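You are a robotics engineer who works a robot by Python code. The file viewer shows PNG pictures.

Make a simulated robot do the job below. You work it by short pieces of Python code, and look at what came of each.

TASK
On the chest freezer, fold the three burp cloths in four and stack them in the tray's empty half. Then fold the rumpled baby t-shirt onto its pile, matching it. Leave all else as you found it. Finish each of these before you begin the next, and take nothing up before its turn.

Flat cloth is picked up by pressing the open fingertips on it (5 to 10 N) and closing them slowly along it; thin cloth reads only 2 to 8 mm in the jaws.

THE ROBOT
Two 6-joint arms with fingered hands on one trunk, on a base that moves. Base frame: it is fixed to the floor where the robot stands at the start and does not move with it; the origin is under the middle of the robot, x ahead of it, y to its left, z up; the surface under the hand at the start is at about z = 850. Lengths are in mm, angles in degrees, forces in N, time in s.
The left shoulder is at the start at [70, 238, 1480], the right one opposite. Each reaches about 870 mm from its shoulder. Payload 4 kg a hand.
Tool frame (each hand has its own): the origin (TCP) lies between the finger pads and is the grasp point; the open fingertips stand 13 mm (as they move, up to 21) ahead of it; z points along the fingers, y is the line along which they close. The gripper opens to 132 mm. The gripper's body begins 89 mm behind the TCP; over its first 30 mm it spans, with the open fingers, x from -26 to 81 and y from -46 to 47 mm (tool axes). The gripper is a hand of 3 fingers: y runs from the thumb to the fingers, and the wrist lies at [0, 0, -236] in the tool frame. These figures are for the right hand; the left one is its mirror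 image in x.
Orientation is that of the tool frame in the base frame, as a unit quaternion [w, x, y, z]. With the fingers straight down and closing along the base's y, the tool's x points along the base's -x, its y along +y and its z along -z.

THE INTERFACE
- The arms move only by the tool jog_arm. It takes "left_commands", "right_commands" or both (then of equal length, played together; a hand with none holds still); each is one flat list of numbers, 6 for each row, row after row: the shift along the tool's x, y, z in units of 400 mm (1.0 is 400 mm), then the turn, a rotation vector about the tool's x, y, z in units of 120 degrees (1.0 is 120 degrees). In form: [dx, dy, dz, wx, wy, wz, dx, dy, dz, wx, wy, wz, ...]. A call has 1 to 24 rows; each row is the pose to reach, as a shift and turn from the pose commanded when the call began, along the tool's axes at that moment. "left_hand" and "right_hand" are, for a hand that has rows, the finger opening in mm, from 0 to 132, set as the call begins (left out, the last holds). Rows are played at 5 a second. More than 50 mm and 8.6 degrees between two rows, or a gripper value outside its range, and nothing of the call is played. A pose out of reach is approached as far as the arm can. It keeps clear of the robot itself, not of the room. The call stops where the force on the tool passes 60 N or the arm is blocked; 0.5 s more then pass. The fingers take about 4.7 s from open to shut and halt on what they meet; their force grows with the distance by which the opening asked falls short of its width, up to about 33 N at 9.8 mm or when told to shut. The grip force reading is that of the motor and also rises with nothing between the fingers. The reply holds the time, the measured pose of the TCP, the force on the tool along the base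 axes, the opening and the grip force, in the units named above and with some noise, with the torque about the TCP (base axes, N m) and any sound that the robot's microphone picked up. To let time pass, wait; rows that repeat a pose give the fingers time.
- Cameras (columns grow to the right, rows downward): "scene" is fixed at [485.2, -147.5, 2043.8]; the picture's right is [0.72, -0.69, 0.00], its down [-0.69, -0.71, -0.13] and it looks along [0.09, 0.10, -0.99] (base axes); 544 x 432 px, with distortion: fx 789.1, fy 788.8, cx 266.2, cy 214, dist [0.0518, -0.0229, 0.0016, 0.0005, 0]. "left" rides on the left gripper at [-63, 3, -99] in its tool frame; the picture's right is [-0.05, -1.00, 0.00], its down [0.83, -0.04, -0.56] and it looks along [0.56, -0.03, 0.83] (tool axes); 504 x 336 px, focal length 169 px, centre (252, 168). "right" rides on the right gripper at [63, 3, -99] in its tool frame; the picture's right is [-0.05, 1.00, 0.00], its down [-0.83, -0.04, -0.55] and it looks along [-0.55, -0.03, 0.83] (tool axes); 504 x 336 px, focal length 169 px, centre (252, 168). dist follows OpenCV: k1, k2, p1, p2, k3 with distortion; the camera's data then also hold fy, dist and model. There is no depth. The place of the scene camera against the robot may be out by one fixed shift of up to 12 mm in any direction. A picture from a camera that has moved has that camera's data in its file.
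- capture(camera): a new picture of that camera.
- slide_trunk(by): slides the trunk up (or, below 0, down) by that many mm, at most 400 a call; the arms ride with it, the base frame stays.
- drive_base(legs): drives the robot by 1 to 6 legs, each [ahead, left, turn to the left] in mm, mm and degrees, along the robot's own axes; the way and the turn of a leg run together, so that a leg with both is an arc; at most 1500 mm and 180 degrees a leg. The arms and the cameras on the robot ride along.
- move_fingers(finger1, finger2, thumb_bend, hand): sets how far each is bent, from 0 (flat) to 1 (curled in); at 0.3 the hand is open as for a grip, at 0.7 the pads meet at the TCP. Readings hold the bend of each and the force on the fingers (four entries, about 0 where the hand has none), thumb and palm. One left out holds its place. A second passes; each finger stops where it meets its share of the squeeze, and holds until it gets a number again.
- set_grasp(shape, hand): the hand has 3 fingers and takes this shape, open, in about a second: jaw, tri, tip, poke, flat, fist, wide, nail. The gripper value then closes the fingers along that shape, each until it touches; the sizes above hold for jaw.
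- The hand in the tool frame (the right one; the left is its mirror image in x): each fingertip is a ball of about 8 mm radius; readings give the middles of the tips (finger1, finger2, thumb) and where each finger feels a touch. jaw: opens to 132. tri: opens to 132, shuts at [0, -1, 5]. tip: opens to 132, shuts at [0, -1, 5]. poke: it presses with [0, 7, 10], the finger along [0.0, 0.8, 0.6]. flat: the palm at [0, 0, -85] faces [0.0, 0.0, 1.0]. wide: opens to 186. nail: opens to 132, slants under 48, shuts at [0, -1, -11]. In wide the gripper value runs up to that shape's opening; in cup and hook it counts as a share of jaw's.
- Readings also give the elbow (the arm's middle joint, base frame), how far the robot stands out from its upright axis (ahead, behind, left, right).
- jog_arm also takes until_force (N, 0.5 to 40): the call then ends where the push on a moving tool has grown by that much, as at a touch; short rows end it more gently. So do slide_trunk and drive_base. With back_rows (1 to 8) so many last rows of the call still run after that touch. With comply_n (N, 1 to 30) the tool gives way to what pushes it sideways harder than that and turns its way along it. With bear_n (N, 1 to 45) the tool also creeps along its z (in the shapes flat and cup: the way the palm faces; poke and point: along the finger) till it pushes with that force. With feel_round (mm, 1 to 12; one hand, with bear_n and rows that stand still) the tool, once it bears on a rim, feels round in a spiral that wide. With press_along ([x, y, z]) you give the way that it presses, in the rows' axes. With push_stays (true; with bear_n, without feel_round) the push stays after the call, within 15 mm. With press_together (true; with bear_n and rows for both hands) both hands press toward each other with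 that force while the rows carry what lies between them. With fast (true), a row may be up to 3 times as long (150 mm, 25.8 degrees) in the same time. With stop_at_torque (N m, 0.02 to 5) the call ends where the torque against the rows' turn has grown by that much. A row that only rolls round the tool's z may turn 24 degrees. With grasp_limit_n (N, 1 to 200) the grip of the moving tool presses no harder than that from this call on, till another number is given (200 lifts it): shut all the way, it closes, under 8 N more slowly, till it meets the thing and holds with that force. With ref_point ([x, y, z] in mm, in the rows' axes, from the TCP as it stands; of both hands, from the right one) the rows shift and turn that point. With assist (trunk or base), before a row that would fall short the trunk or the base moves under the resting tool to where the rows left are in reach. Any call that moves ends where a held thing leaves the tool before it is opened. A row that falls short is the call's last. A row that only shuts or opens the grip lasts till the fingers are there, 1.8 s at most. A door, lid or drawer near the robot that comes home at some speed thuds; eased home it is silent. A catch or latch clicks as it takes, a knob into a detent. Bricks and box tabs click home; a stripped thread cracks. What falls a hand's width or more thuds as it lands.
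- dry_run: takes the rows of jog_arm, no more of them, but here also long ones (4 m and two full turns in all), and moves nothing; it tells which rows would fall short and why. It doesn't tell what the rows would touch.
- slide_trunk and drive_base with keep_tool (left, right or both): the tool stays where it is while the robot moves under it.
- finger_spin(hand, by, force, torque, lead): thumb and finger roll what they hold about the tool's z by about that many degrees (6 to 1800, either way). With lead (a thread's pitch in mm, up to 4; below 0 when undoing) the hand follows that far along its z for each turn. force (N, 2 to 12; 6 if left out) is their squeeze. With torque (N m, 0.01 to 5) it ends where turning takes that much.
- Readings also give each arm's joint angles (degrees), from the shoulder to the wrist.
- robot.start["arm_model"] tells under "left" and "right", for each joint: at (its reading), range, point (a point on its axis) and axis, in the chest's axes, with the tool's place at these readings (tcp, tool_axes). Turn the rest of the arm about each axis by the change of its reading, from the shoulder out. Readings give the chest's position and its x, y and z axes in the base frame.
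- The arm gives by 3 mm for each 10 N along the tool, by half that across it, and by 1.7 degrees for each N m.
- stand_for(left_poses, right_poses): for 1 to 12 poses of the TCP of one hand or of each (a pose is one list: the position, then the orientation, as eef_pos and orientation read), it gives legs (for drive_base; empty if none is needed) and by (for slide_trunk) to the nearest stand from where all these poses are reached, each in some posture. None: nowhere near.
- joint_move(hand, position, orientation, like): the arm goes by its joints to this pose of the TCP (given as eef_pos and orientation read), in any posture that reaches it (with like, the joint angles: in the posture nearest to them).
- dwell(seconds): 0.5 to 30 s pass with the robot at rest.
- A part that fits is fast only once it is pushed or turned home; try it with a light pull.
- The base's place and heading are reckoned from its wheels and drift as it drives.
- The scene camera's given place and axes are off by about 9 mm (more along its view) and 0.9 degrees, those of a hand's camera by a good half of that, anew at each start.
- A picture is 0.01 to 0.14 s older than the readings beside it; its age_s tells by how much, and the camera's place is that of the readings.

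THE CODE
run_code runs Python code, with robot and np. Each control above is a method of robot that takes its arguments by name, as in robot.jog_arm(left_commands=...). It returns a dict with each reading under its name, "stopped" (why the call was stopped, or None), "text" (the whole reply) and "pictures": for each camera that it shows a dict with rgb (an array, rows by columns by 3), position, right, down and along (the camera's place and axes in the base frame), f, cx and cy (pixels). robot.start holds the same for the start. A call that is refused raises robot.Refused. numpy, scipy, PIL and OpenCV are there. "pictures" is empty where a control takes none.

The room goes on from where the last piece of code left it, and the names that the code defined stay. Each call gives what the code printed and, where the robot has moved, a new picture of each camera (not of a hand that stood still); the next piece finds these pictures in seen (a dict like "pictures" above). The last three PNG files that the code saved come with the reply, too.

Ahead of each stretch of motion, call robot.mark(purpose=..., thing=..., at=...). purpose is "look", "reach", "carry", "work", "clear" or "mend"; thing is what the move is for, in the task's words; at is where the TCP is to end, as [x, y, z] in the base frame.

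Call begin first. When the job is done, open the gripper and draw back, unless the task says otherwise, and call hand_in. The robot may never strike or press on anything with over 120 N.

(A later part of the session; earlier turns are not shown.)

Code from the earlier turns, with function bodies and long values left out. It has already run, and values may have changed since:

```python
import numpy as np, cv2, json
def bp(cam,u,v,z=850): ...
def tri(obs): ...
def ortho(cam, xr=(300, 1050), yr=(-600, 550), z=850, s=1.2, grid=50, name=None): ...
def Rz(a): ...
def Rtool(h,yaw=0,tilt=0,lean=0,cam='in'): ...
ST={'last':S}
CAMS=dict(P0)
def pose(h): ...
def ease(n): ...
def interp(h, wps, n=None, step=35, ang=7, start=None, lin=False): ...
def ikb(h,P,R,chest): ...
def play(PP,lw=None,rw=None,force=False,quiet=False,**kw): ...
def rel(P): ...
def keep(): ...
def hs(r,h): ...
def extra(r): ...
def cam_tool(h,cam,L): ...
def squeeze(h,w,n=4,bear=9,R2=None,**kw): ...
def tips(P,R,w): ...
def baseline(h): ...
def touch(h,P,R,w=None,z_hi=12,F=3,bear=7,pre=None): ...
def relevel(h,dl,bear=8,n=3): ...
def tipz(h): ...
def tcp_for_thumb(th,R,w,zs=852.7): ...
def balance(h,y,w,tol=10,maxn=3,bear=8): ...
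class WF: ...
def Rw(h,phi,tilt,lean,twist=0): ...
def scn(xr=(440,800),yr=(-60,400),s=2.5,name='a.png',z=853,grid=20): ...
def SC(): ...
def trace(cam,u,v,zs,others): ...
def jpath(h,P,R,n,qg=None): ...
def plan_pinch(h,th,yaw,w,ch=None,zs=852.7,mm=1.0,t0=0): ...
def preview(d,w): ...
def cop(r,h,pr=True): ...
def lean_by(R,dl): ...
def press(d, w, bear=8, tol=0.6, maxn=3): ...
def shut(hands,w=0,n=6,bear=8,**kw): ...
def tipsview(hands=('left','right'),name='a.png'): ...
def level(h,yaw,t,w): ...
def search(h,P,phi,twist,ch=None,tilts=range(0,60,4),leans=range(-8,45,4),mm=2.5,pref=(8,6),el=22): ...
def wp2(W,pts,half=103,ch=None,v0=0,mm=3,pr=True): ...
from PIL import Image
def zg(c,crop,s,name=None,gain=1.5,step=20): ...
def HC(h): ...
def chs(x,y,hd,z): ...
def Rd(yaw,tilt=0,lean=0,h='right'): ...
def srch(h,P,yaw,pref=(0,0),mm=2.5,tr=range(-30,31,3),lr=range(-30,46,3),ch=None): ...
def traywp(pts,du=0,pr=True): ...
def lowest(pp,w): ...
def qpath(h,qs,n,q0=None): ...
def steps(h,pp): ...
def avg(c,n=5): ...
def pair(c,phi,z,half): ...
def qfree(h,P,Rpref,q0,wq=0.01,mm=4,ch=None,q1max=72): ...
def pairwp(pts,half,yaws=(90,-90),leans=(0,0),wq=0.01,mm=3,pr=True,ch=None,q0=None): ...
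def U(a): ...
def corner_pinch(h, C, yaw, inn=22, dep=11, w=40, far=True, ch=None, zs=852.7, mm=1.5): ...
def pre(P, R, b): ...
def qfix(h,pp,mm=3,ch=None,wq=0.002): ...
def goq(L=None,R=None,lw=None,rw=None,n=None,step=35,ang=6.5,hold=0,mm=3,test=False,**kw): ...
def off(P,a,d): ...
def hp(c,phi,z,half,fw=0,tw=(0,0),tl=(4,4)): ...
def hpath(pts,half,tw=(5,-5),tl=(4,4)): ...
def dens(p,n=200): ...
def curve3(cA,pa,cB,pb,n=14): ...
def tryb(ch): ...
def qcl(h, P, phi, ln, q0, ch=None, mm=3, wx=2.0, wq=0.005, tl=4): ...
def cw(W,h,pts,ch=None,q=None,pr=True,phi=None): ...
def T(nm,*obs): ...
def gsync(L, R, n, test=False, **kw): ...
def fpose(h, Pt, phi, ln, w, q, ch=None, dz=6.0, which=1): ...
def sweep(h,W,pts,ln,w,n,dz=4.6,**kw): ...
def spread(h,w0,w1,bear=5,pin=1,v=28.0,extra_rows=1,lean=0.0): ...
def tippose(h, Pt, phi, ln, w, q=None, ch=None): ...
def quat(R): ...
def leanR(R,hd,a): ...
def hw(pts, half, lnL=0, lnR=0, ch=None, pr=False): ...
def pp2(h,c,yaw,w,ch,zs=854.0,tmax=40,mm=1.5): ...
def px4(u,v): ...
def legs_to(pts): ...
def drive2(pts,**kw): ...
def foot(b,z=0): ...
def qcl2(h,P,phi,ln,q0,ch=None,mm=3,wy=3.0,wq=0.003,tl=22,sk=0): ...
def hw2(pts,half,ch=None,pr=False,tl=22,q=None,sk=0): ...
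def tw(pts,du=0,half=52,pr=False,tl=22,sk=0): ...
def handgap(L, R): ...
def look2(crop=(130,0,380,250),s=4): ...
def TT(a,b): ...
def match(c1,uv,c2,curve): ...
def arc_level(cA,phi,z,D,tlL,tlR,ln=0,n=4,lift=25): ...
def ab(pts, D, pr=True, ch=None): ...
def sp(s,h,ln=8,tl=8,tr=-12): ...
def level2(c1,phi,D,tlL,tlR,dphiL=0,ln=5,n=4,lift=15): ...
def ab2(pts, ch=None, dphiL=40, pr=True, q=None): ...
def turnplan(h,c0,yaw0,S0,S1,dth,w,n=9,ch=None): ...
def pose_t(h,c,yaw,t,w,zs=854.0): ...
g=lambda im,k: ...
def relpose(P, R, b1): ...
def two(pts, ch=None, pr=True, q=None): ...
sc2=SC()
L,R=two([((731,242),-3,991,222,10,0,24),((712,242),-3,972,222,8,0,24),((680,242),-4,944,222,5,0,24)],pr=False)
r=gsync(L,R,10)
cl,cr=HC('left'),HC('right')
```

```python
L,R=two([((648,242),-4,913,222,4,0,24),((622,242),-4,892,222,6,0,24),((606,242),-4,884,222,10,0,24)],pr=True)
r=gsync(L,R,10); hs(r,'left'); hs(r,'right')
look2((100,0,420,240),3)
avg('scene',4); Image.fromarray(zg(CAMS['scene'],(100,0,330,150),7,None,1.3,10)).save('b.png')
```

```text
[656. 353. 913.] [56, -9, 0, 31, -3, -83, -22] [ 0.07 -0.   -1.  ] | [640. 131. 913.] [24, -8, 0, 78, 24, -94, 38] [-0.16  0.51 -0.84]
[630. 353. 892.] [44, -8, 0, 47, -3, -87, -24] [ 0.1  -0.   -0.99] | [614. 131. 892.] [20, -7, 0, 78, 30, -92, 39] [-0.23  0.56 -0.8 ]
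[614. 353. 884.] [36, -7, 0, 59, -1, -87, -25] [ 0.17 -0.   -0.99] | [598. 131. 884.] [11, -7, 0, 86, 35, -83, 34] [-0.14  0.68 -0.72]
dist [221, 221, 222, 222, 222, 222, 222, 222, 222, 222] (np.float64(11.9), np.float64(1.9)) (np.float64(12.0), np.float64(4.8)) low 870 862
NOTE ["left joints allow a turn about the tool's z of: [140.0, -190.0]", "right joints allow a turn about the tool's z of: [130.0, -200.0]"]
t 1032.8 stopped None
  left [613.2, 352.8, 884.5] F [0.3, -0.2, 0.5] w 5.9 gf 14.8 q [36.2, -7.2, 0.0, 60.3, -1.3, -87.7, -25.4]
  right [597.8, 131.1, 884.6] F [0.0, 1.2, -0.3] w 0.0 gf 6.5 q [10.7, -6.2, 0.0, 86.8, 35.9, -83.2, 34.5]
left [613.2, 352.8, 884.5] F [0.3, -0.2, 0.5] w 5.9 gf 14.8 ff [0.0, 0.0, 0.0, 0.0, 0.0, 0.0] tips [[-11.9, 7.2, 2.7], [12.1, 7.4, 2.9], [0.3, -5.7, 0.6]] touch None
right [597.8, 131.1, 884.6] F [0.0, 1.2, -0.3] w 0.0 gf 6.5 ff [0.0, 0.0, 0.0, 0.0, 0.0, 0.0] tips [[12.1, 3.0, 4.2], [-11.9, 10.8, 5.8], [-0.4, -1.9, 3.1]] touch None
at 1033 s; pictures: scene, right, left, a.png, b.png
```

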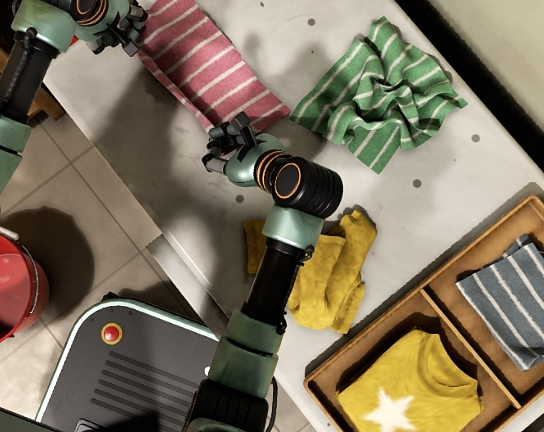

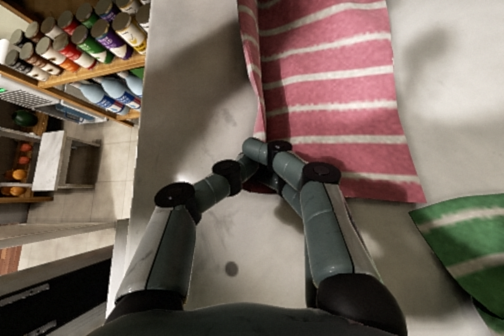

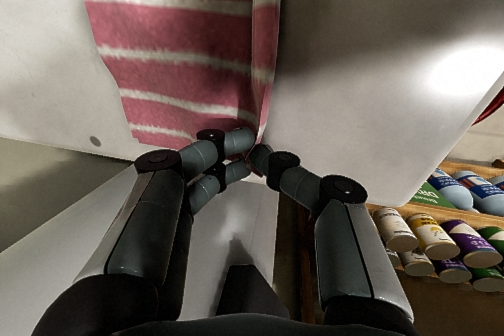

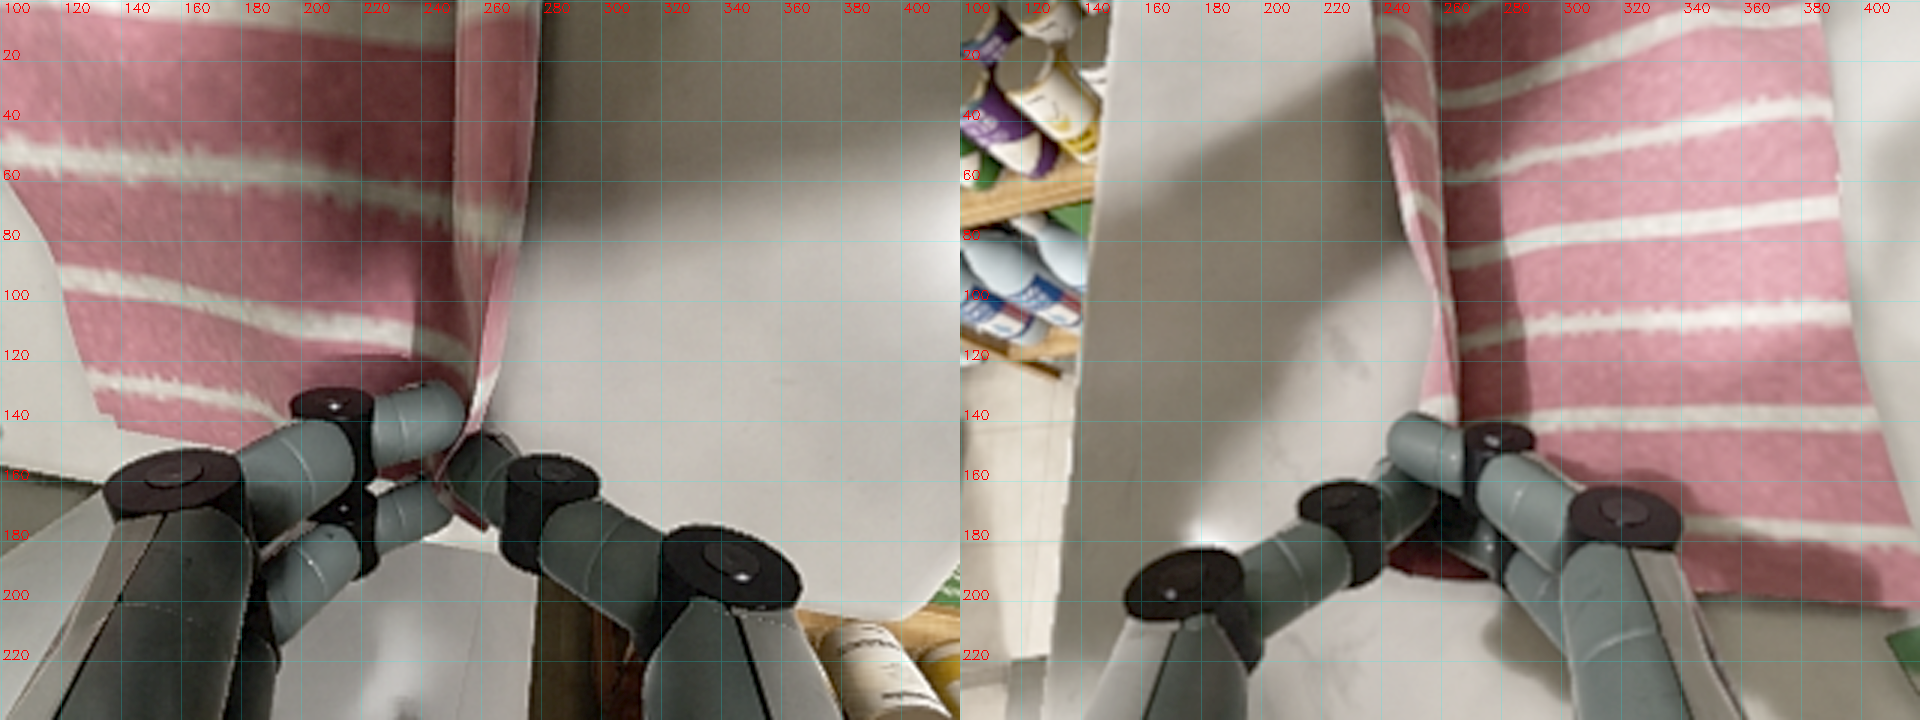

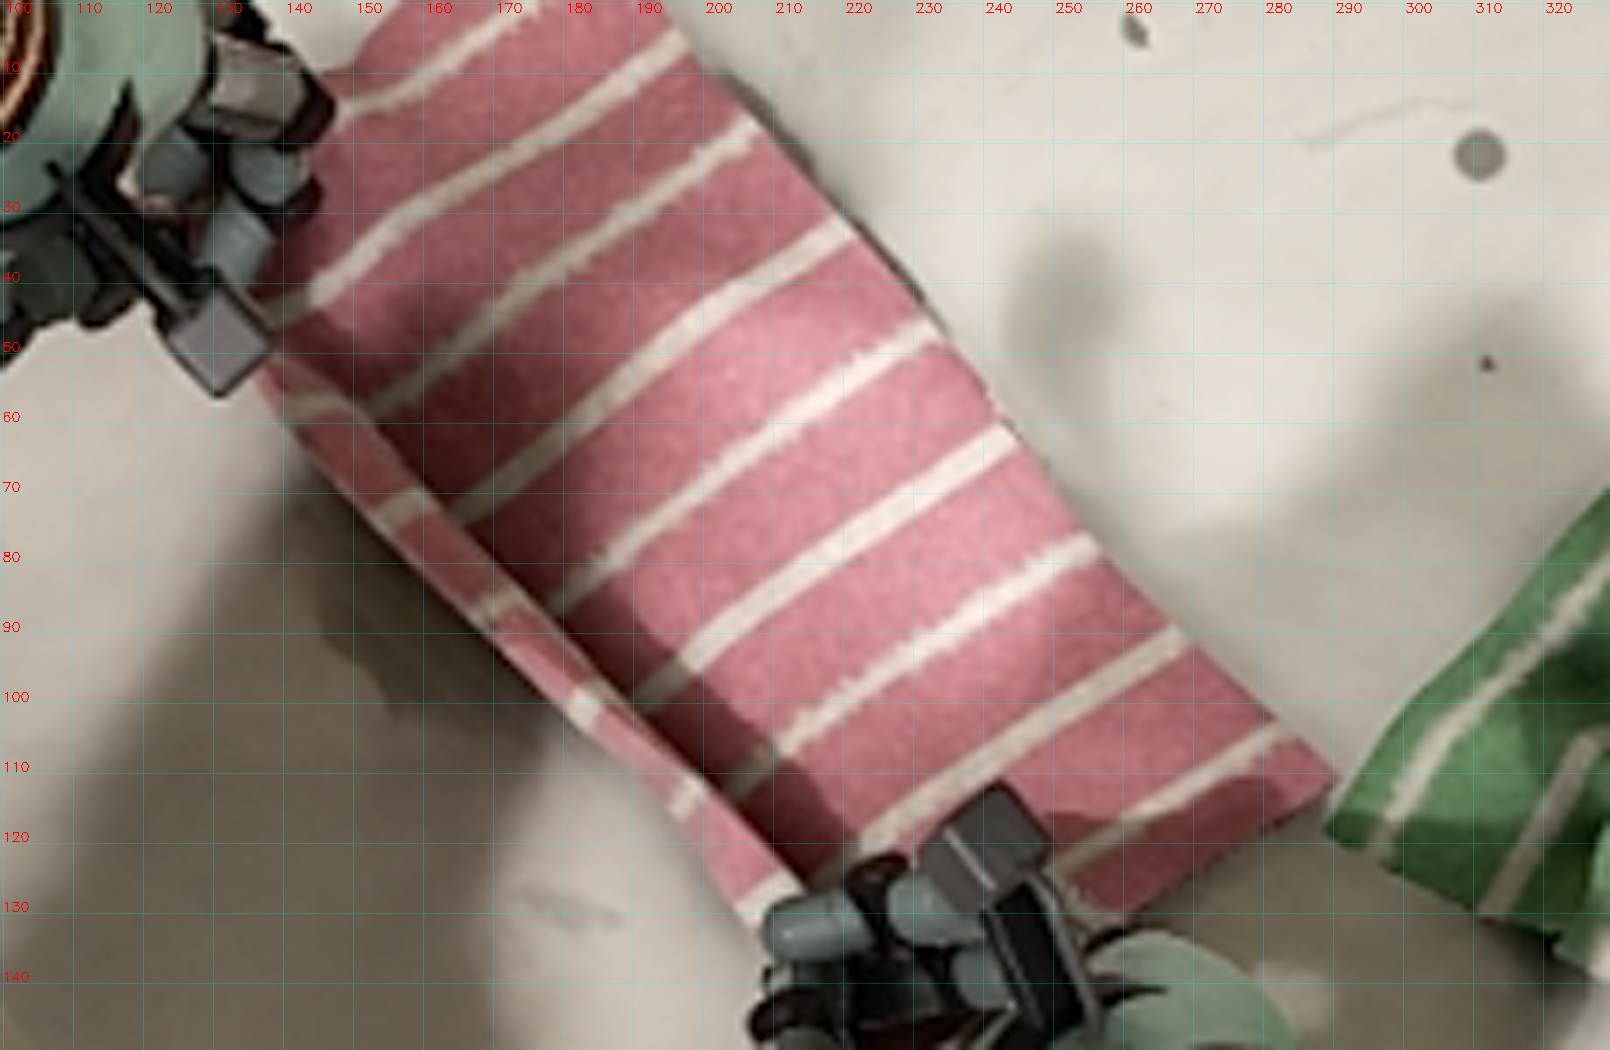

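```python
robot.mark(purpose='clear',thing='pink burp cloth',at=[606.,242.,960.])
PL,RL=pose('left'); PR,RR=pose('right')
r=play({'left':[(PL+[0,0,k],RL) for k in (0,0,0,1,2,4)],'right':[(PR+[0,0,k],RR) for k in (0,0,1,2,4,6)]},lw=32,rw=32,quiet=True)
L,R=two([((612,242),0,915,226,8,0,26),((630,236),8,965,236,6,0,24)],pr=False)
r=gsync(L,R,7)
avg('left',4); avg('right',4); avg('scene',4)
Image.fromarray(np.hstack([ortho(sc2,xr=(520,800),yr=(60,420),s=2.6,grid=20,z=856),g(ortho(HC('left'),xr=(520,800),yr=(60,420),s=2.6,grid=20,z=856),1.4)])).save('a.png')
look2((100,0,420,240),3); Image.open('a.png').save('b.png')
Image.fromarray(np.hstack([ortho(sc2,xr=(520,800),yr=(60,420),s=2.6,grid=20,z=856),g(ortho(HC('left'),xr=(520,800),yr=(60,420),s=2.6,grid=20,z=856),1.4)])).save('a.png')
```

```text
dist [223, 225, 227, 229, 232, 234, 236] (np.float64(13.6), np.float64(2.2)) (np.float64(16.0), np.float64(4.0)) low 883 877
NOTE ["left joints allow a turn about the tool's z of: [160.0, -180.0]", "right joints allow a turn about the tool's z of: [140.0, -200.0]"]
t 1037.4 stopped None
  left [614.0, 353.1, 965.5] F [0.7, 0.3, 0.1] w 31.5 gf 0.0 q [41.3, -9.4, 0.0, 66.5, -6.2, -101.9, -12.9]
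  right [646.2, 119.1, 965.0] F [0.2, 0.8, -0.9] w 31.5 gf 0.1 q [24.7, -8.3, 0.0, 88.3, 21.3, -102.5, 27.3]
at 1037 s; pictures: scene, right, left, b.png, a.png
```

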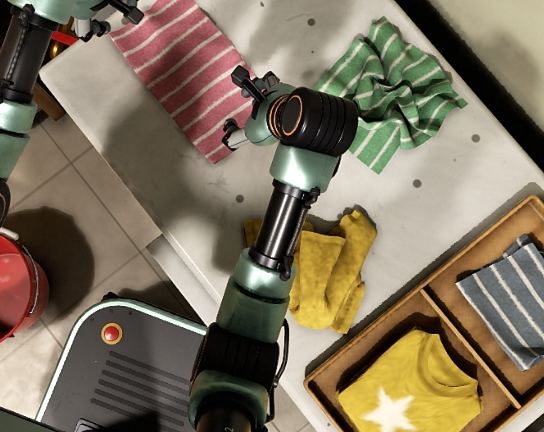

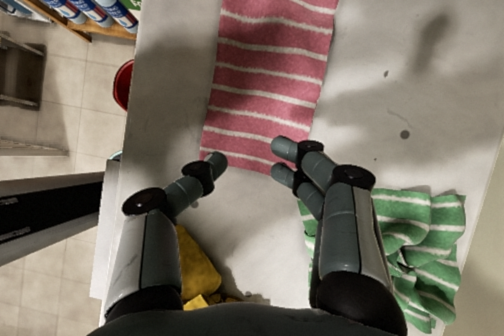

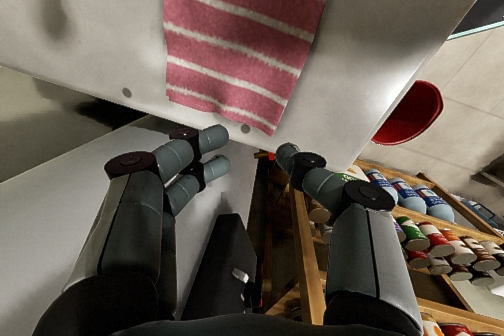

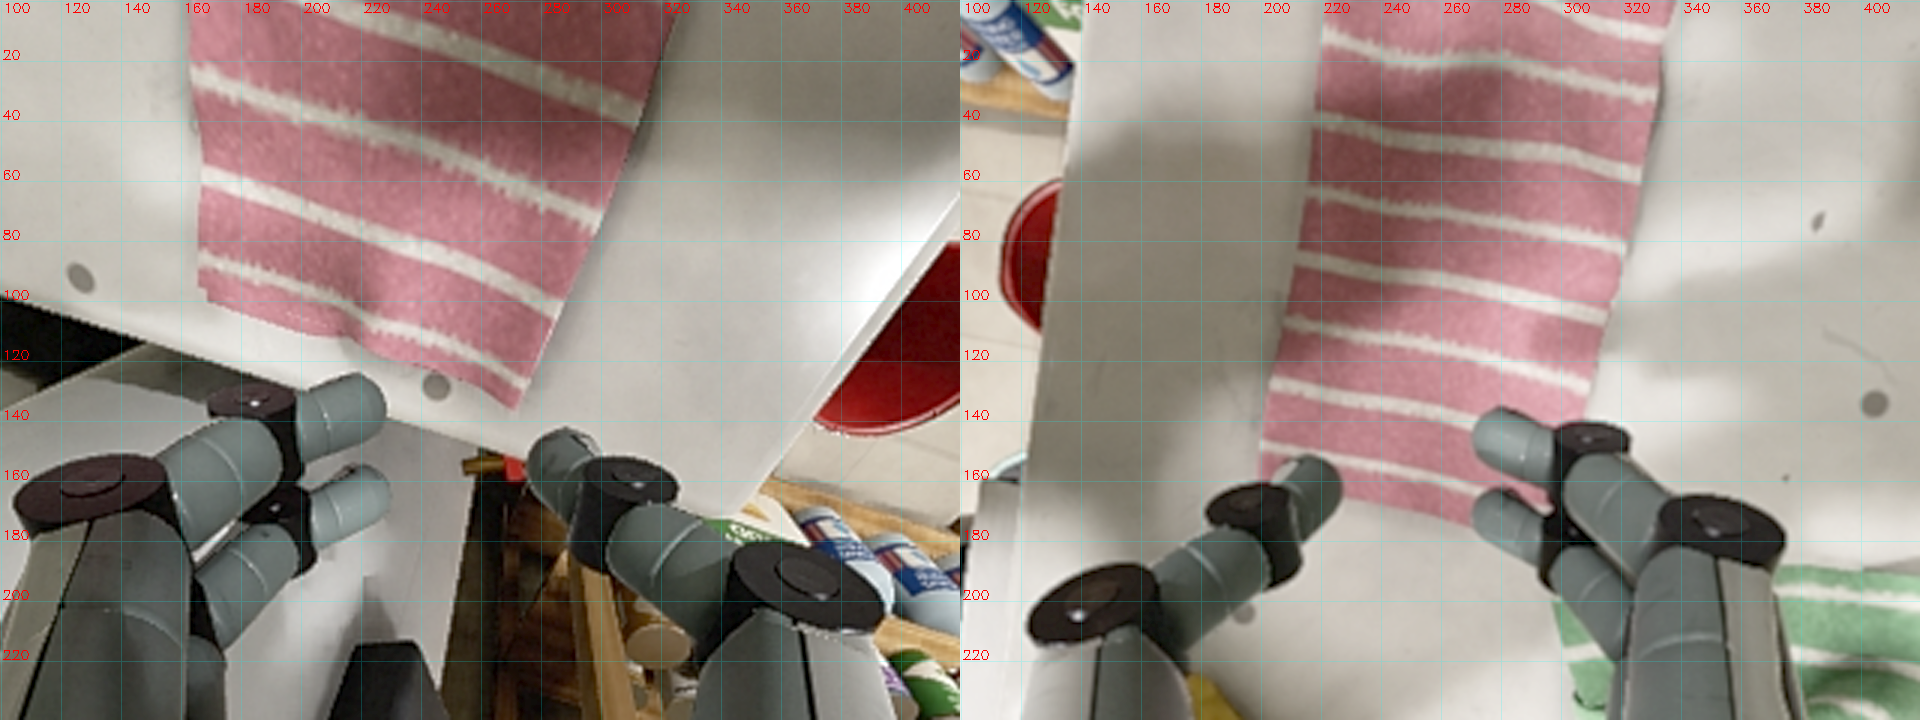

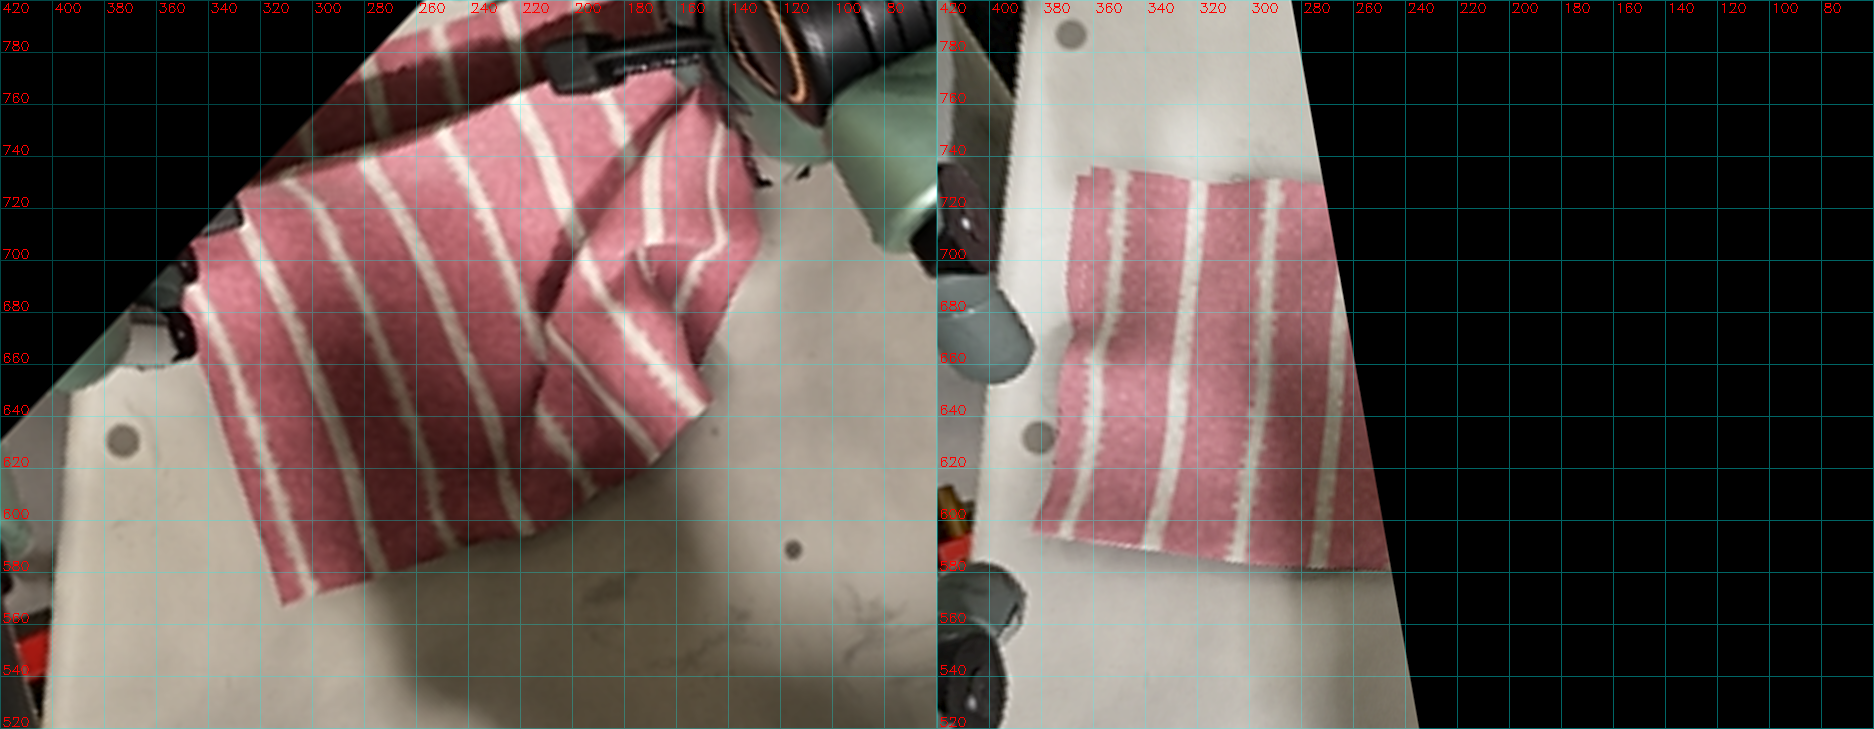

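```python
def S2():
    c=SC(); c['position']=c['position']+DS; return c
DS=np.array([-5,11,0.])
avg('left',8); avg('right',8); avg('scene',8)
A=ortho(S2(),xr=(540,780),yr=(80,400),s=3,grid=20,z=856); B=g(ortho(HC('right'),xr=(540,780),yr=(80,400),s=3,grid=20,z=856),1.3)
C=zg(CAMS['left'],(150,20,310,140),6,None,1.0,10); D_=zg(CAMS['right'],(190,60,350,180),6,None,1.0,10)
Image.fromarray(np.vstack([np.hstack([A,B]),np.hstack([C,D_])])).save('a.png')
```

```text
at 1037 s; pictures: a.png
```

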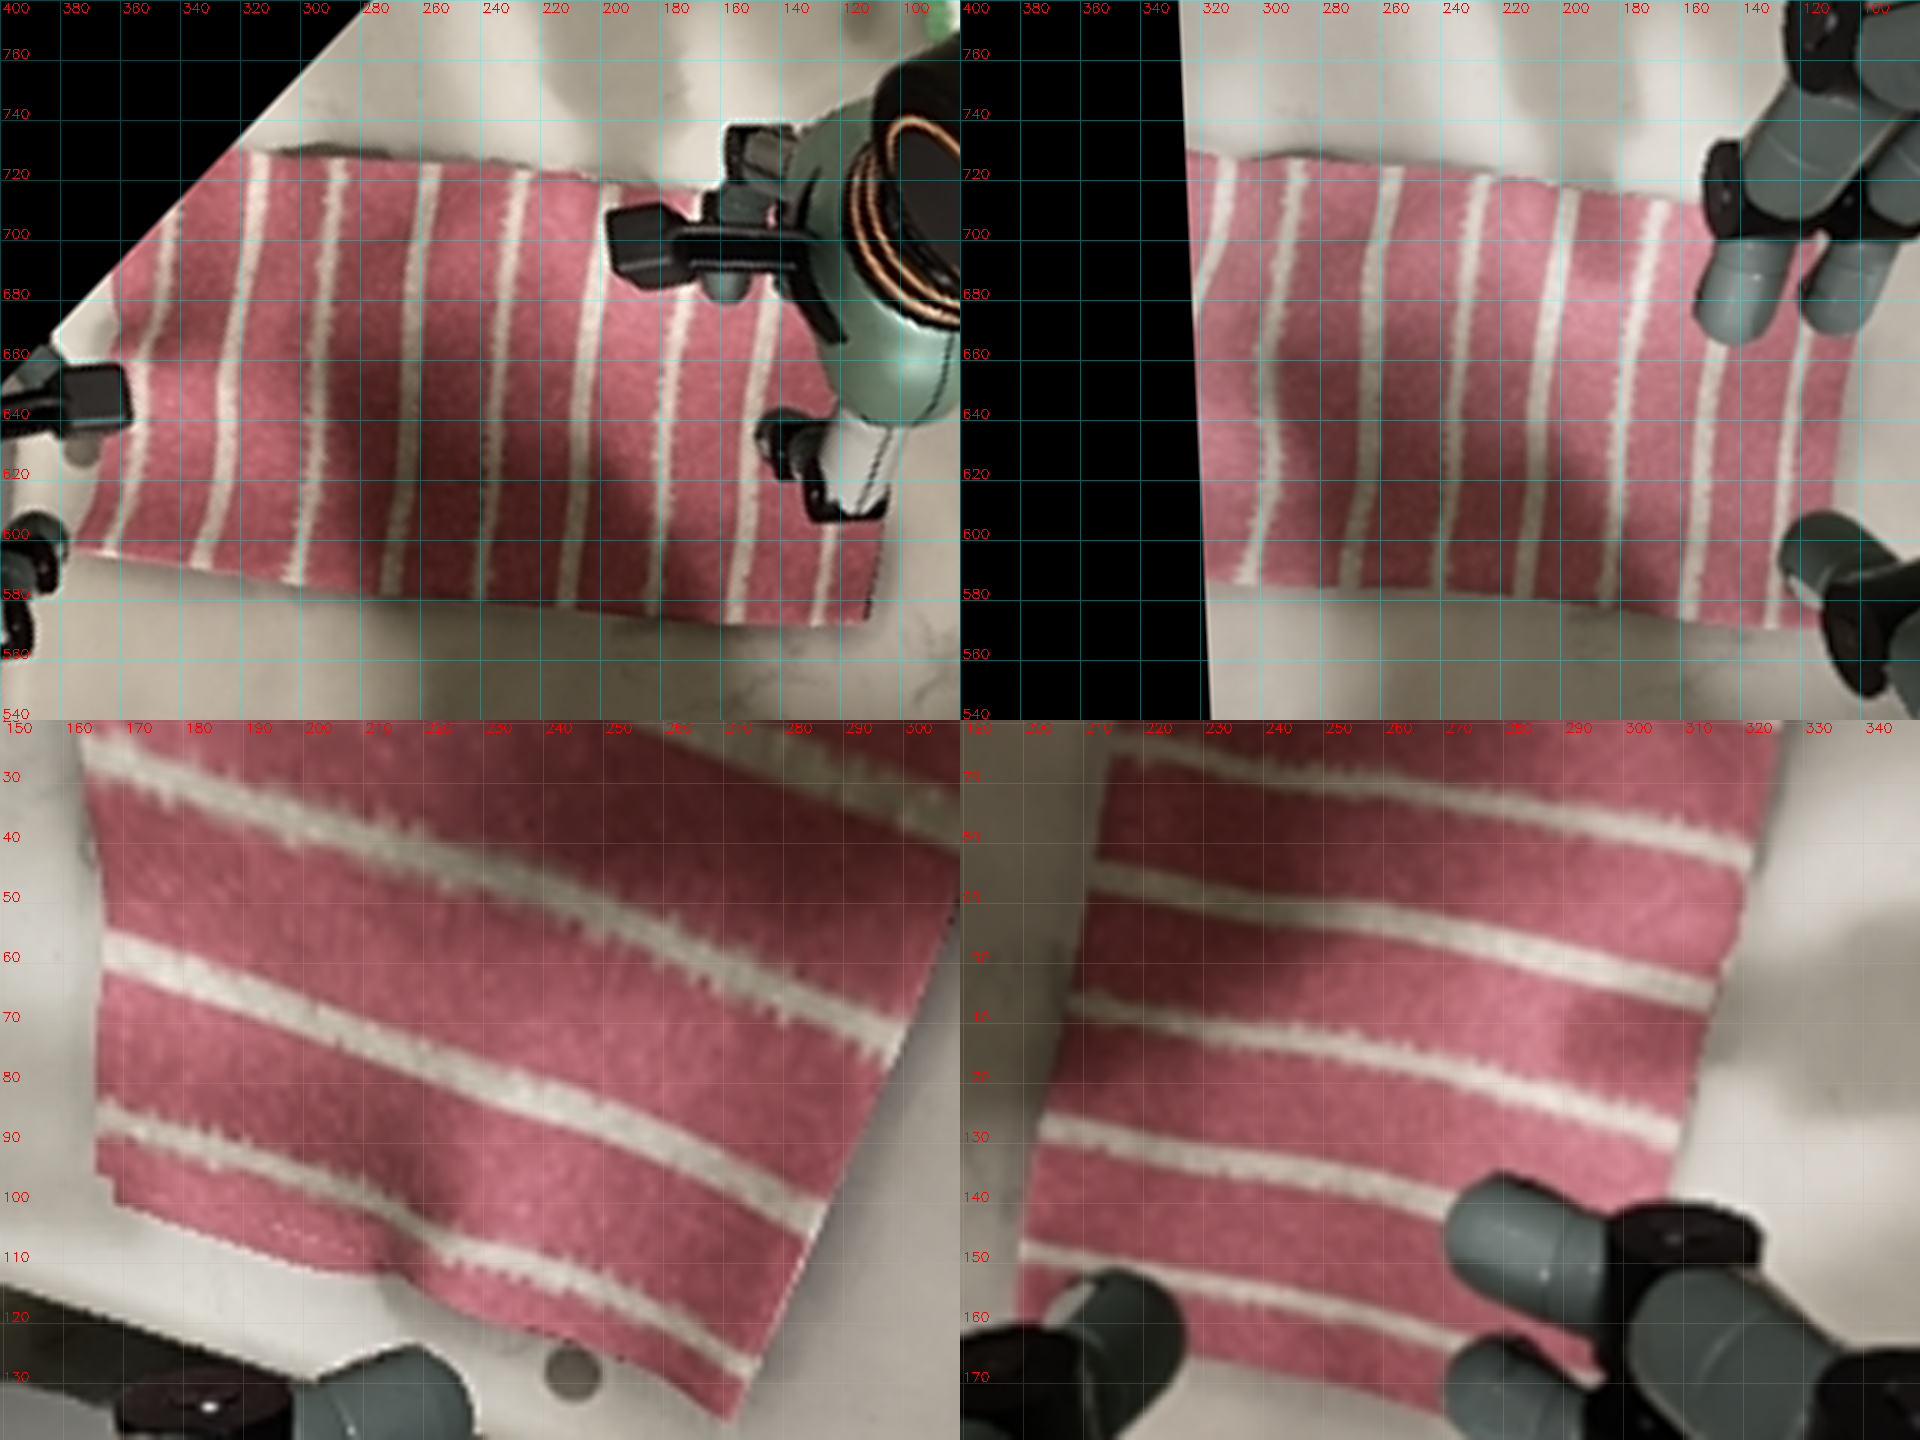

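```python
def tipplan(h,pts,Rprefs,w=6,zs=855.,ch=None,q=None,pr=True,k=None):
    # lowest fingertip on each point
    q=np.array(ST['last'][h+'_joint angles']) if q is None else q; out=[]
    for p,Rp in zip(pts,Rprefs):
        R_=Rp
        for it in range(3):
            T=tips((0,0,0),R_,w); j=T[:,2].argmin() if k is None else k; P=np.r_[p[:2],zs+8]-T[j]
            q,pp_,R_,e=qfree(h,P,Rp,q,ch=ch,mm=4)
        T=tips((0,0,0),R_,w); j=T[:,2].argmin() if k is None else k; P=np.r_[p[:2],zs+8]-T[j]; out.append((P,R_))
        if pr: print(h[0],P.round(),j,(T[:,2]-T[j,2]).round(1),q.round().astype(int).tolist(),round(e),R_[:,2].round(2))
    return out
def rot2(p,c0,c1,dth,t): return np.array(c0)+(np.array(c1)-c0)*t+Rz(dth*t)[:2,:2]@(np.array(p)-c0)
c0=np.array([652,238.]); c1=np.array([634,226.]); dth=-49
ts=np.linspace(0,1,6)
Lp=tipplan('left',[rot2((711,343),c0,c1,dth,t) for t in ts],[Rtool('left',15+0*t,5+10*t,22) for t in ts])
Rp=tipplan('right',[rot2((593,131),c0,c1,dth,t) for t in ts],[Rtool('right',25-5*t,32+12*t,0) for t in ts])
print([round(handgap(a,b)) for a,b in zip(Lp,Rp)])
```

```text
l [719. 346. 872.] 2 [7.7 9.5 0. ] [51, -9, 0, 28, 1, -55, -5] 3 [ 0.42  0.03 -0.91]
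l [732. 332. 872.] 2 [ 8.6 11.   0. ] [50, -10, 0, 28, 2, -51, -6] 6 [ 0.48  0.01 -0.88]
l [743. 315. 872.] 2 [ 9.2 12.2  0. ] [49, -11, 0, 28, 3, -48, -6] 9 [ 0.52 -0.   -0.85]
l [751. 296. 873.] 2 [ 9.5 13.1  0. ] [49, -12, 0, 28, 4, -46, -6] 10 [ 0.55 -0.02 -0.83]
l [757. 276. 873.] 2 [ 9.3 13.8  0. ] [48, -13, 0, 28, 6, -44, -6] 11 [ 0.57 -0.05 -0.82]
l [759. 254. 873.] 2 [ 8.5 14.9  0. ] [47, -13, 0, 28, 14, -44, -12] 12 [ 0.59 -0.14 -0.79]
r [581. 131. 876.] 1 [15.3  0.  10.5] [23, -7, 0, 69, 35, -97, 4] 11 [-0.37  0.54 -0.76]
r [561. 139. 876.] 1 [17.8  0.  10.7] [17, -6, 0, 73, 43, -92, 3] 15 [-0.36  0.66 -0.66]
r [543. 150. 876.] 1 [19.4  0.  11.8] [16, -6, 0, 72, 50, -91, 1] 19 [-0.4   0.72 -0.57]
r [528. 162. 877.] 1 [20.9  0.  12.8] [16, -6, 0, 67, 57, -89, -2] 24 [-0.45  0.77 -0.46]
r [517. 178. 878.] 1 [20.3  0.  15.9] [28, -8, 0, 49, 53, -96, -3] 28 [-0.62  0.63 -0.46]
r [508. 195. 878.] 1 [20.8  0.  16.4] [32, -9, 0, 39, 55, -94, -7] 30 [-0.66  0.63 -0.41]
[121, 123, 122, 119, 93, 85]
at 1037 s; pictures: none, as the robot has not moved
```

```python
c1=np.array([646,228.]); dth=-49
Lp=tipplan('left',[rot2((686,343),c0,c1,dth,t) for t in ts],[Rtool('left',15+0*t,5+15*t,24) for t in ts])
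Rp=tipplan('right',[rot2((617,128),c0,c1,dth,t) for t in ts],[Rtool('right',22-0*t,34+12*t,0) for t in ts])
print([round(handgap(a,b)) for a,b in zip(Lp,Rp)])
```

```text
l [694. 346. 871.] 2 [7.4 9.3 0. ] [42, -9, 0, 44, 1, -63, -7] 0 [ 0.41  0.02 -0.91]
l [711. 337. 871.] 2 [6.9 9.9 0. ] [47, -8, 0, 35, 5, -59, -8] 0 [ 0.43 -0.03 -0.9 ]
l [725. 325. 872.] 2 [ 7.  10.9  0. ] [50, -9, 0, 28, 9, -54, -10] 2 [ 0.46 -0.07 -0.89]
l [737. 310. 872.] 2 [ 7.8 12.5  0. ] [49, -10, 0, 28, 11, -51, -11] 5 [ 0.51 -0.09 -0.85]
l [747. 293. 872.] 2 [ 8.3 13.7  0. ] [49, -11, 0, 28, 13, -47, -12] 8 [ 0.56 -0.11 -0.82]
l [754. 275. 873.] 2 [ 8.5 14.7  0. ] [48, -12, 0, 28, 15, -45, -13] 10 [ 0.59 -0.13 -0.8 ]
r [604. 129. 875.] 1 [14.3  0.   8.9] [22, -7, 0, 71, 31, -93, 7] 4 [-0.27  0.54 -0.79]
r [585. 134. 875.] 1 [16.2  0.   9.6] [19, -6, 0, 74, 38, -91, 6] 7 [-0.29  0.62 -0.72]
r [568. 141. 876.] 1 [17.7  0.  10.5] [17, -6, 0, 74, 43, -90, 4] 10 [-0.33  0.67 -0.66]
r [553. 151. 876.] 1 [19.1  0.  11.3] [16, -6, 0, 72, 49, -89, 2] 14 [-0.37  0.72 -0.58]
r [540. 163. 876.] 1 [20.5  0.  12.2] [17, -6, 0, 67, 55, -88, -2] 18 [-0.41  0.77 -0.49]
r [532. 178. 877.] 1 [20.4  0.  14.3] [25, -8, 0, 54, 53, -93, -4] 20 [-0.55  0.68 -0.48]
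[109, 112, 116, 115, 111, 88]
at 1037 s; pictures: none, as the robot has not moved
```

```python
b2=(96,-66,28.5); ch=chs(*b2,1350)
Lp=tipplan('left',[rot2((686,343),c0,c1,dth,t) for t in ts],[Rtool('left',24,14+20*t,24) for t in ts],ch=ch)
Rp=tipplan('right',[rot2((617,128),c0,c1,dth,t) for t in ts],[Rtool('right',28,20+22*t,0) for t in ts],ch=ch)
print([round(handgap(a,b)) for a,b in zip(Lp,Rp)])
for yaw in (37,40):
  for cz in (1350,1388):
    ch=chs(*b2,cz); cL,cR=pair(c1,yaw,0,44)
    a=pp2('left',cL,yaw,64,ch); b=pp2('right',cR,yaw,64,ch); print(yaw,cz,a and a[2],b and b[2])
```

```text
l [694. 348. 871.] 2 [ 5.8 11.   0. ] [49, -9, 0, 29, 9, -56, -6] 0 [ 0.46 -0.06 -0.89]
l [709. 338. 872.] 2 [ 6.7 13.   0. ] [49, -9, 0, 28, 14, -50, -8] 4 [ 0.53 -0.08 -0.84]
l [723. 326. 872.] 2 [ 7.7 14.9  0. ] [48, -10, 0, 28, 17, -45, -10] 9 [ 0.6  -0.09 -0.79]
l [735. 312. 873.] 2 [ 8.5 16.4  0. ] [47, -11, 0, 28, 19, -40, -12] 13 [ 0.66 -0.09 -0.75]
l [745. 295. 873.] 2 [ 9.1 17.5  0. ] [45, -12, 0, 28, 21, -36, -12] 17 [ 0.7  -0.09 -0.7 ]
l [751. 277. 873.] 2 [ 9.1 19.6  0. ] [43, -12, 0, 28, 36, -31, -24] 21 [ 0.78 -0.14 -0.61]
r [604. 130. 874.] 1 [10.4  0.   8. ] [27, -8, 0, 69, 20, -99, 6] 8 [-0.28  0.35 -0.89]
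r [585. 134. 875.] 1 [12.5  0.   9.1] [24, -7, 0, 71, 26, -99, 6] 9 [-0.33  0.42 -0.85]
r [568. 142. 875.] 1 [14.4  0.  10.1] [22, -7, 0, 72, 32, -98, 5] 11 [-0.38  0.49 -0.79]
r [552. 152. 875.] 1 [16.7  0.  10. ] [18, -6, 0, 75, 39, -93, 4] 12 [-0.38  0.6  -0.71]
r [539. 164. 876.] 1 [18.2  0.  10.8] [17, -6, 0, 72, 45, -92, 2] 13 [-0.41  0.65 -0.63]
r [530. 178. 876.] 1 [19.7  0.  11.5] [18, -6, 0, 68, 51, -90, -1] 15 [-0.45  0.7  -0.55]
[99, 104, 105, 105, 96, 83]
37 1350 22 10
37 1388 18 None
40 1350 26 None
40 1388 22 None
at 1037 s; pictures: none, as the robot has not moved
```

```python
c1=np.array([640,226.]); dth=-49; tt=np.r_[0,ease(13)]
Lp=tipplan('left',[rot2((686,343),c0,c1,dth,t) for t in tt],[Rtool('left',15+0*t,5+15*t,20+4*t) for t in tt],w=32,zs=854.5,pr=False)
Rp=tipplan('right',[rot2((617,128),c0,c1,dth,t) for t in tt],[Rtool('right',22-0*t,34+12*t,0) for t in tt],w=32,zs=854.5,pr=False)
print([tips(p,r_,32)[:,2].argmin() for p,r_ in Lp],[tips(p,r_,32)[:,2].argmin() for p,r_ in Rp],[round(handgap(a,b)) for a,b in zip(Lp,Rp)])
robot.mark(purpose='reach',thing='pink burp cloth',at=[float(x) for x in Lp[0][0]])
r=goq(L=[(Lp[0][0]+[0,0,14],Lp[0][1])],R=[(Rp[0][0]+[0,0,14],Rp[0][1])],quiet=True,step=25)
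r=play({'left':interp('left',[Lp[0]],3)+[Lp[0]]*2,'right':interp('right',[Rp[0]],3)+[Rp[0]]*2},quiet=True,bear_n=4.5)
hs(r,'left'); hs(r,'right')
robot.mark(purpose='work',thing='pink burp cloth',at=[float(x) for x in Lp[-1][0]])
r=play({'left':Lp[1:],'right':Rp[1:]},bear_n=4.5)
hs(r,'left'); hs(r,'right')
avg('scene',4); look2((100,0,420,240),3); scn(xr=(460,820),yr=(40,400),name='b.png')
```

```text
[np.int64(2), np.int64(2), np.int64(2), np.int64(2), np.int64(2), np.int64(2), np.int64(2), np.int64(2), np.int64(2), np.int64(2), np.int64(2), np.int64(2), np.int64(2), np.int64(2)] [np.int64(1), np.int64(1), np.int64(1), np.int64(1), np.int64(1), np.int64(1), np.int64(1), np.int64(1), np.int64(1), np.int64(1), np.int64(1), np.int64(1), np.int64(1), np.int64(1)] [128, 128, 129, 131, 133, 134, 135, 136, 136, 134, 132, 131, 129, 127]
left [707.8, 349.3, 873.5] F [0.6, 0.9, 4.5] w 31.5 gf 0.1 ff [0.1, 0.2, 0.0, 0.1, 0.1, 0.1] tips [[-11.1, 24.3, 5.8], [12.4, 24.4, 4.5], [-0.1, -23.1, 2.5]] touch None
right [590.8, 128.7, 872.2] F [1.2, -0.1, 5.4] w 31.9 gf 0.0 ff [0.0, 0.4, 0.0, 0.1, 0.0, 0.0] tips [[11.5, 24.3, 5.1], [-11.8, 22.7, 4.6], [-0.7, -25.2, 3.6]] touch [None, [-16.0, 21.9, 13.7], None]
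NOTE ["left joints allow a turn about the tool's z of: [160.0, -180.0]", "right joints allow a turn about the tool's z of: [170.0, -160.0]"]
t 1044.1 stopped None
  left [759.1, 275.2, 877.2] F [-0.1, 0.6, 2.5] w 31.5 gf 0.0 q [48.3, -12.1, 0.0, 28.3, 14.5, -45.3, -13.2]
  right [512.9, 168.9, 874.8] F [0.2, 1.3, 2.0] w 32.1 gf 0.0 q [14.5, -5.8, 0.0, 64.7, 63.0, -88.2, -6.2]
left [759.1, 275.2, 877.2] F [-0.1, 0.6, 2.5] w 31.5 gf 0.0 ff [0.0, 0.1, 0.0, 0.0, 0.1, 0.0] tips [[-11.1, 24.3, 5.8], [12.4, 24.4, 4.5], [0.0, -23.6, 4.2]] touch None
right [512.9, 168.9, 874.8] F [0.2, 1.3, 2.0] w 32.1 gf 0.0 ff [0.1, 0.0, 0.0, 0.1, 0.0, 0.0] tips [[11.5, 24.3, 5.1], [-11.3, 23.7, 5.5], [-0.7, -25.2, 3.6]] touch None
at 1044 s; pictures: scene, right, left, a.png, b.png
```

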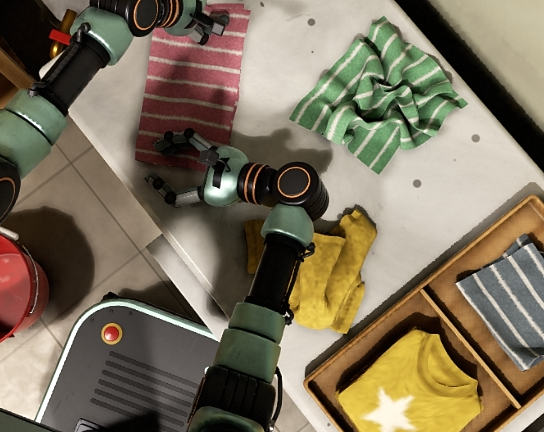

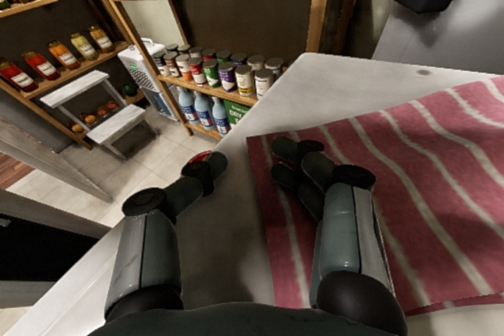

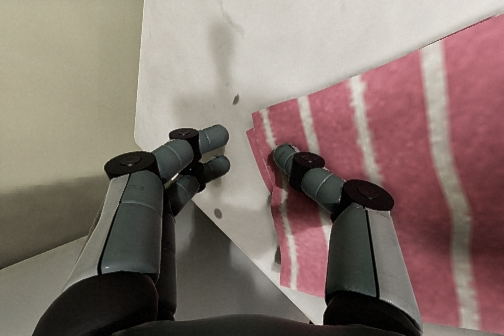

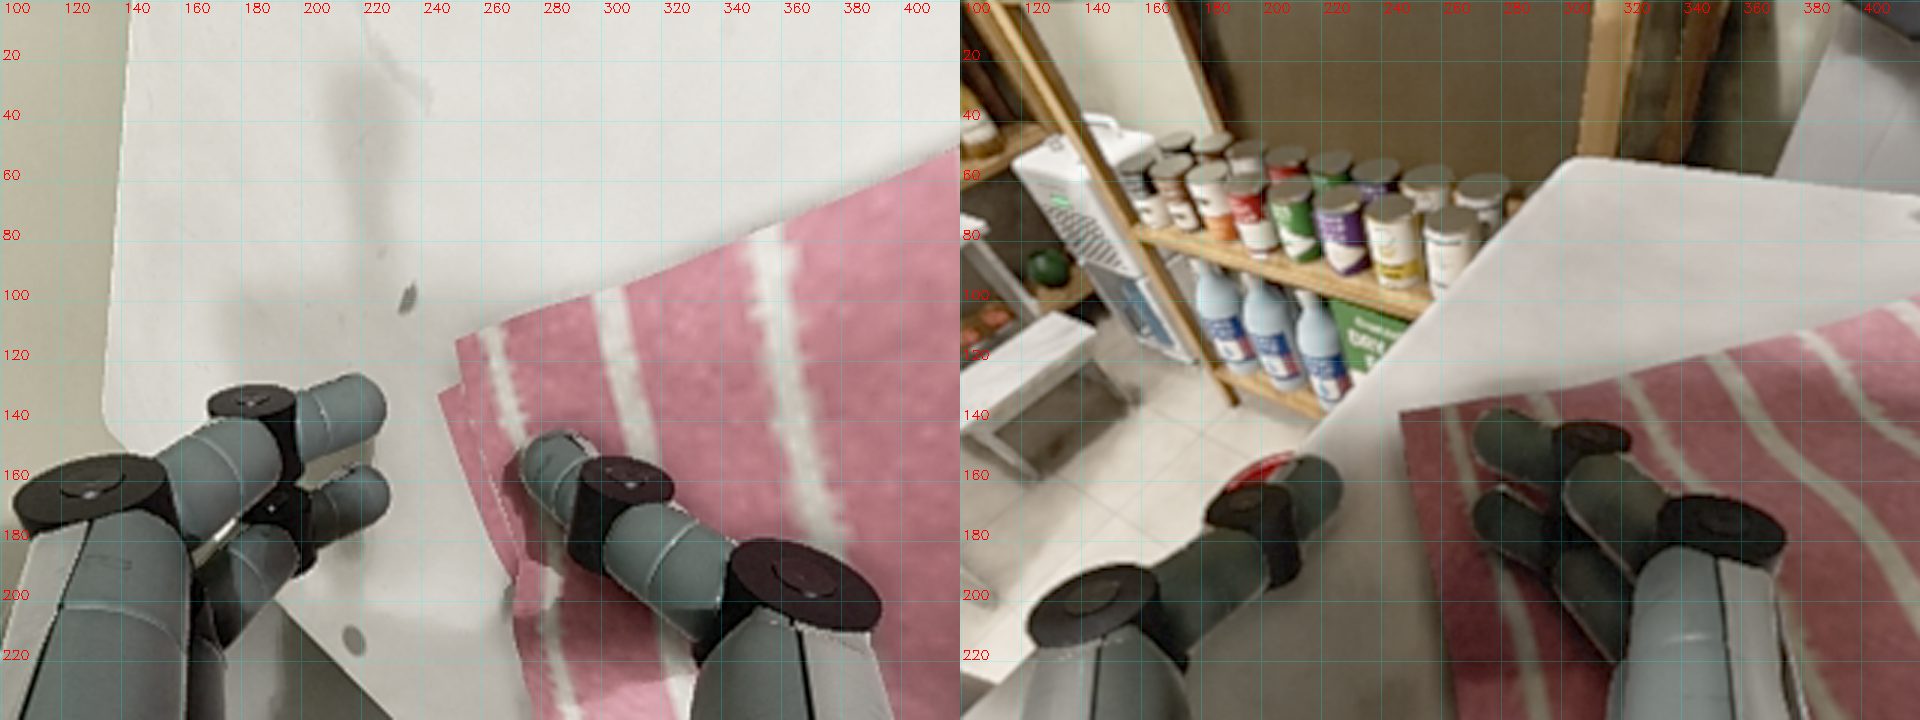

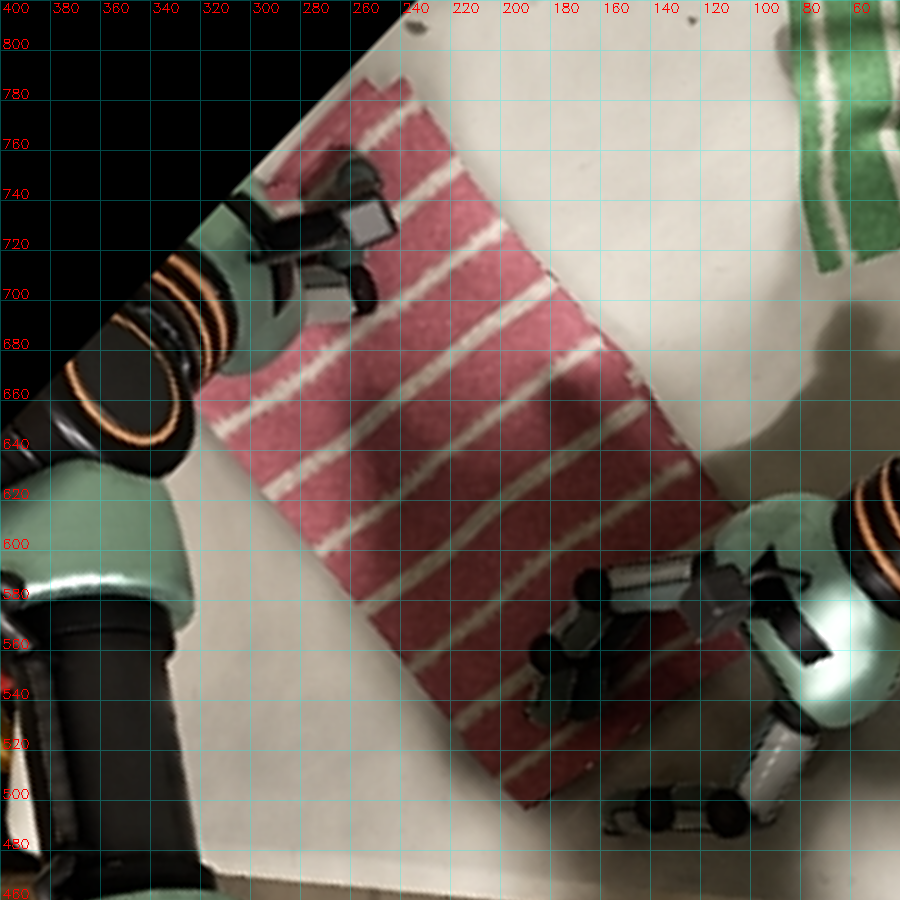

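```python
def feas(h,c,yaw,t,w,ch):
    P,R_=pose_t(h,c,yaw,t,w); s=[ikb(h,P+[0,0,dz],R_,ch) for dz in (-4,25)]
    return round(min(s[0][0],s[1][0]),1),round(s[0][1][3])
b=ST['last']['robot x, y, heading']; print(b)
for bb in [tuple(b),(100,-62,27),(100,-62,29),(100,-75,29),(100,-75,31),(100,-90,31)]:
    for cz in (1350,1385):
        ch=chs(*bb,cz); print(bb,cz,feas('left',(606,264),39,24,64,ch),feas('right',(660,198.5),39,24,64,ch))
print(handgap(pose_t('left',(606,264),39,24,64),pose_t('right',(660,198.5),39,24,64)))
```

```text
[106.1, -55.8, 25.0]
(106.1, -55.8, 25.0) 1350 (2.7, 70) (3.0, 32)
(106.1, -55.8, 25.0) 1385 (3.2, 63) (-104.8, 6)
(100, -62, 27) 1350 (2.0, 65) (5.0, 32)
(100, -62, 27) 1385 (2.6, 57) (-104.8, 6)
(100, -62, 29) 1350 (0.3, 61) (6.3, 38)
(100, -62, 29) 1385 (1.0, 54) (7.4, 21)
(100, -75, 29) 1350 (2.1, 60) (6.1, 32)
(100, -75, 29) 1385 (2.8, 52) (-104.4, 6)
(100, -75, 31) 1350 (0.4, 57) (7.3, 39)
(100, -75, 31) 1385 (1.3, 48) (8.4, 21)
(100, -90, 31) 1350 (2.5, 54) (7.2, 31)
(100, -90, 31) 1385 (3.3, 46) (-105.6, 5)
12.715147709776724
at 1044 s; pictures: none, as the robot has not moved
```

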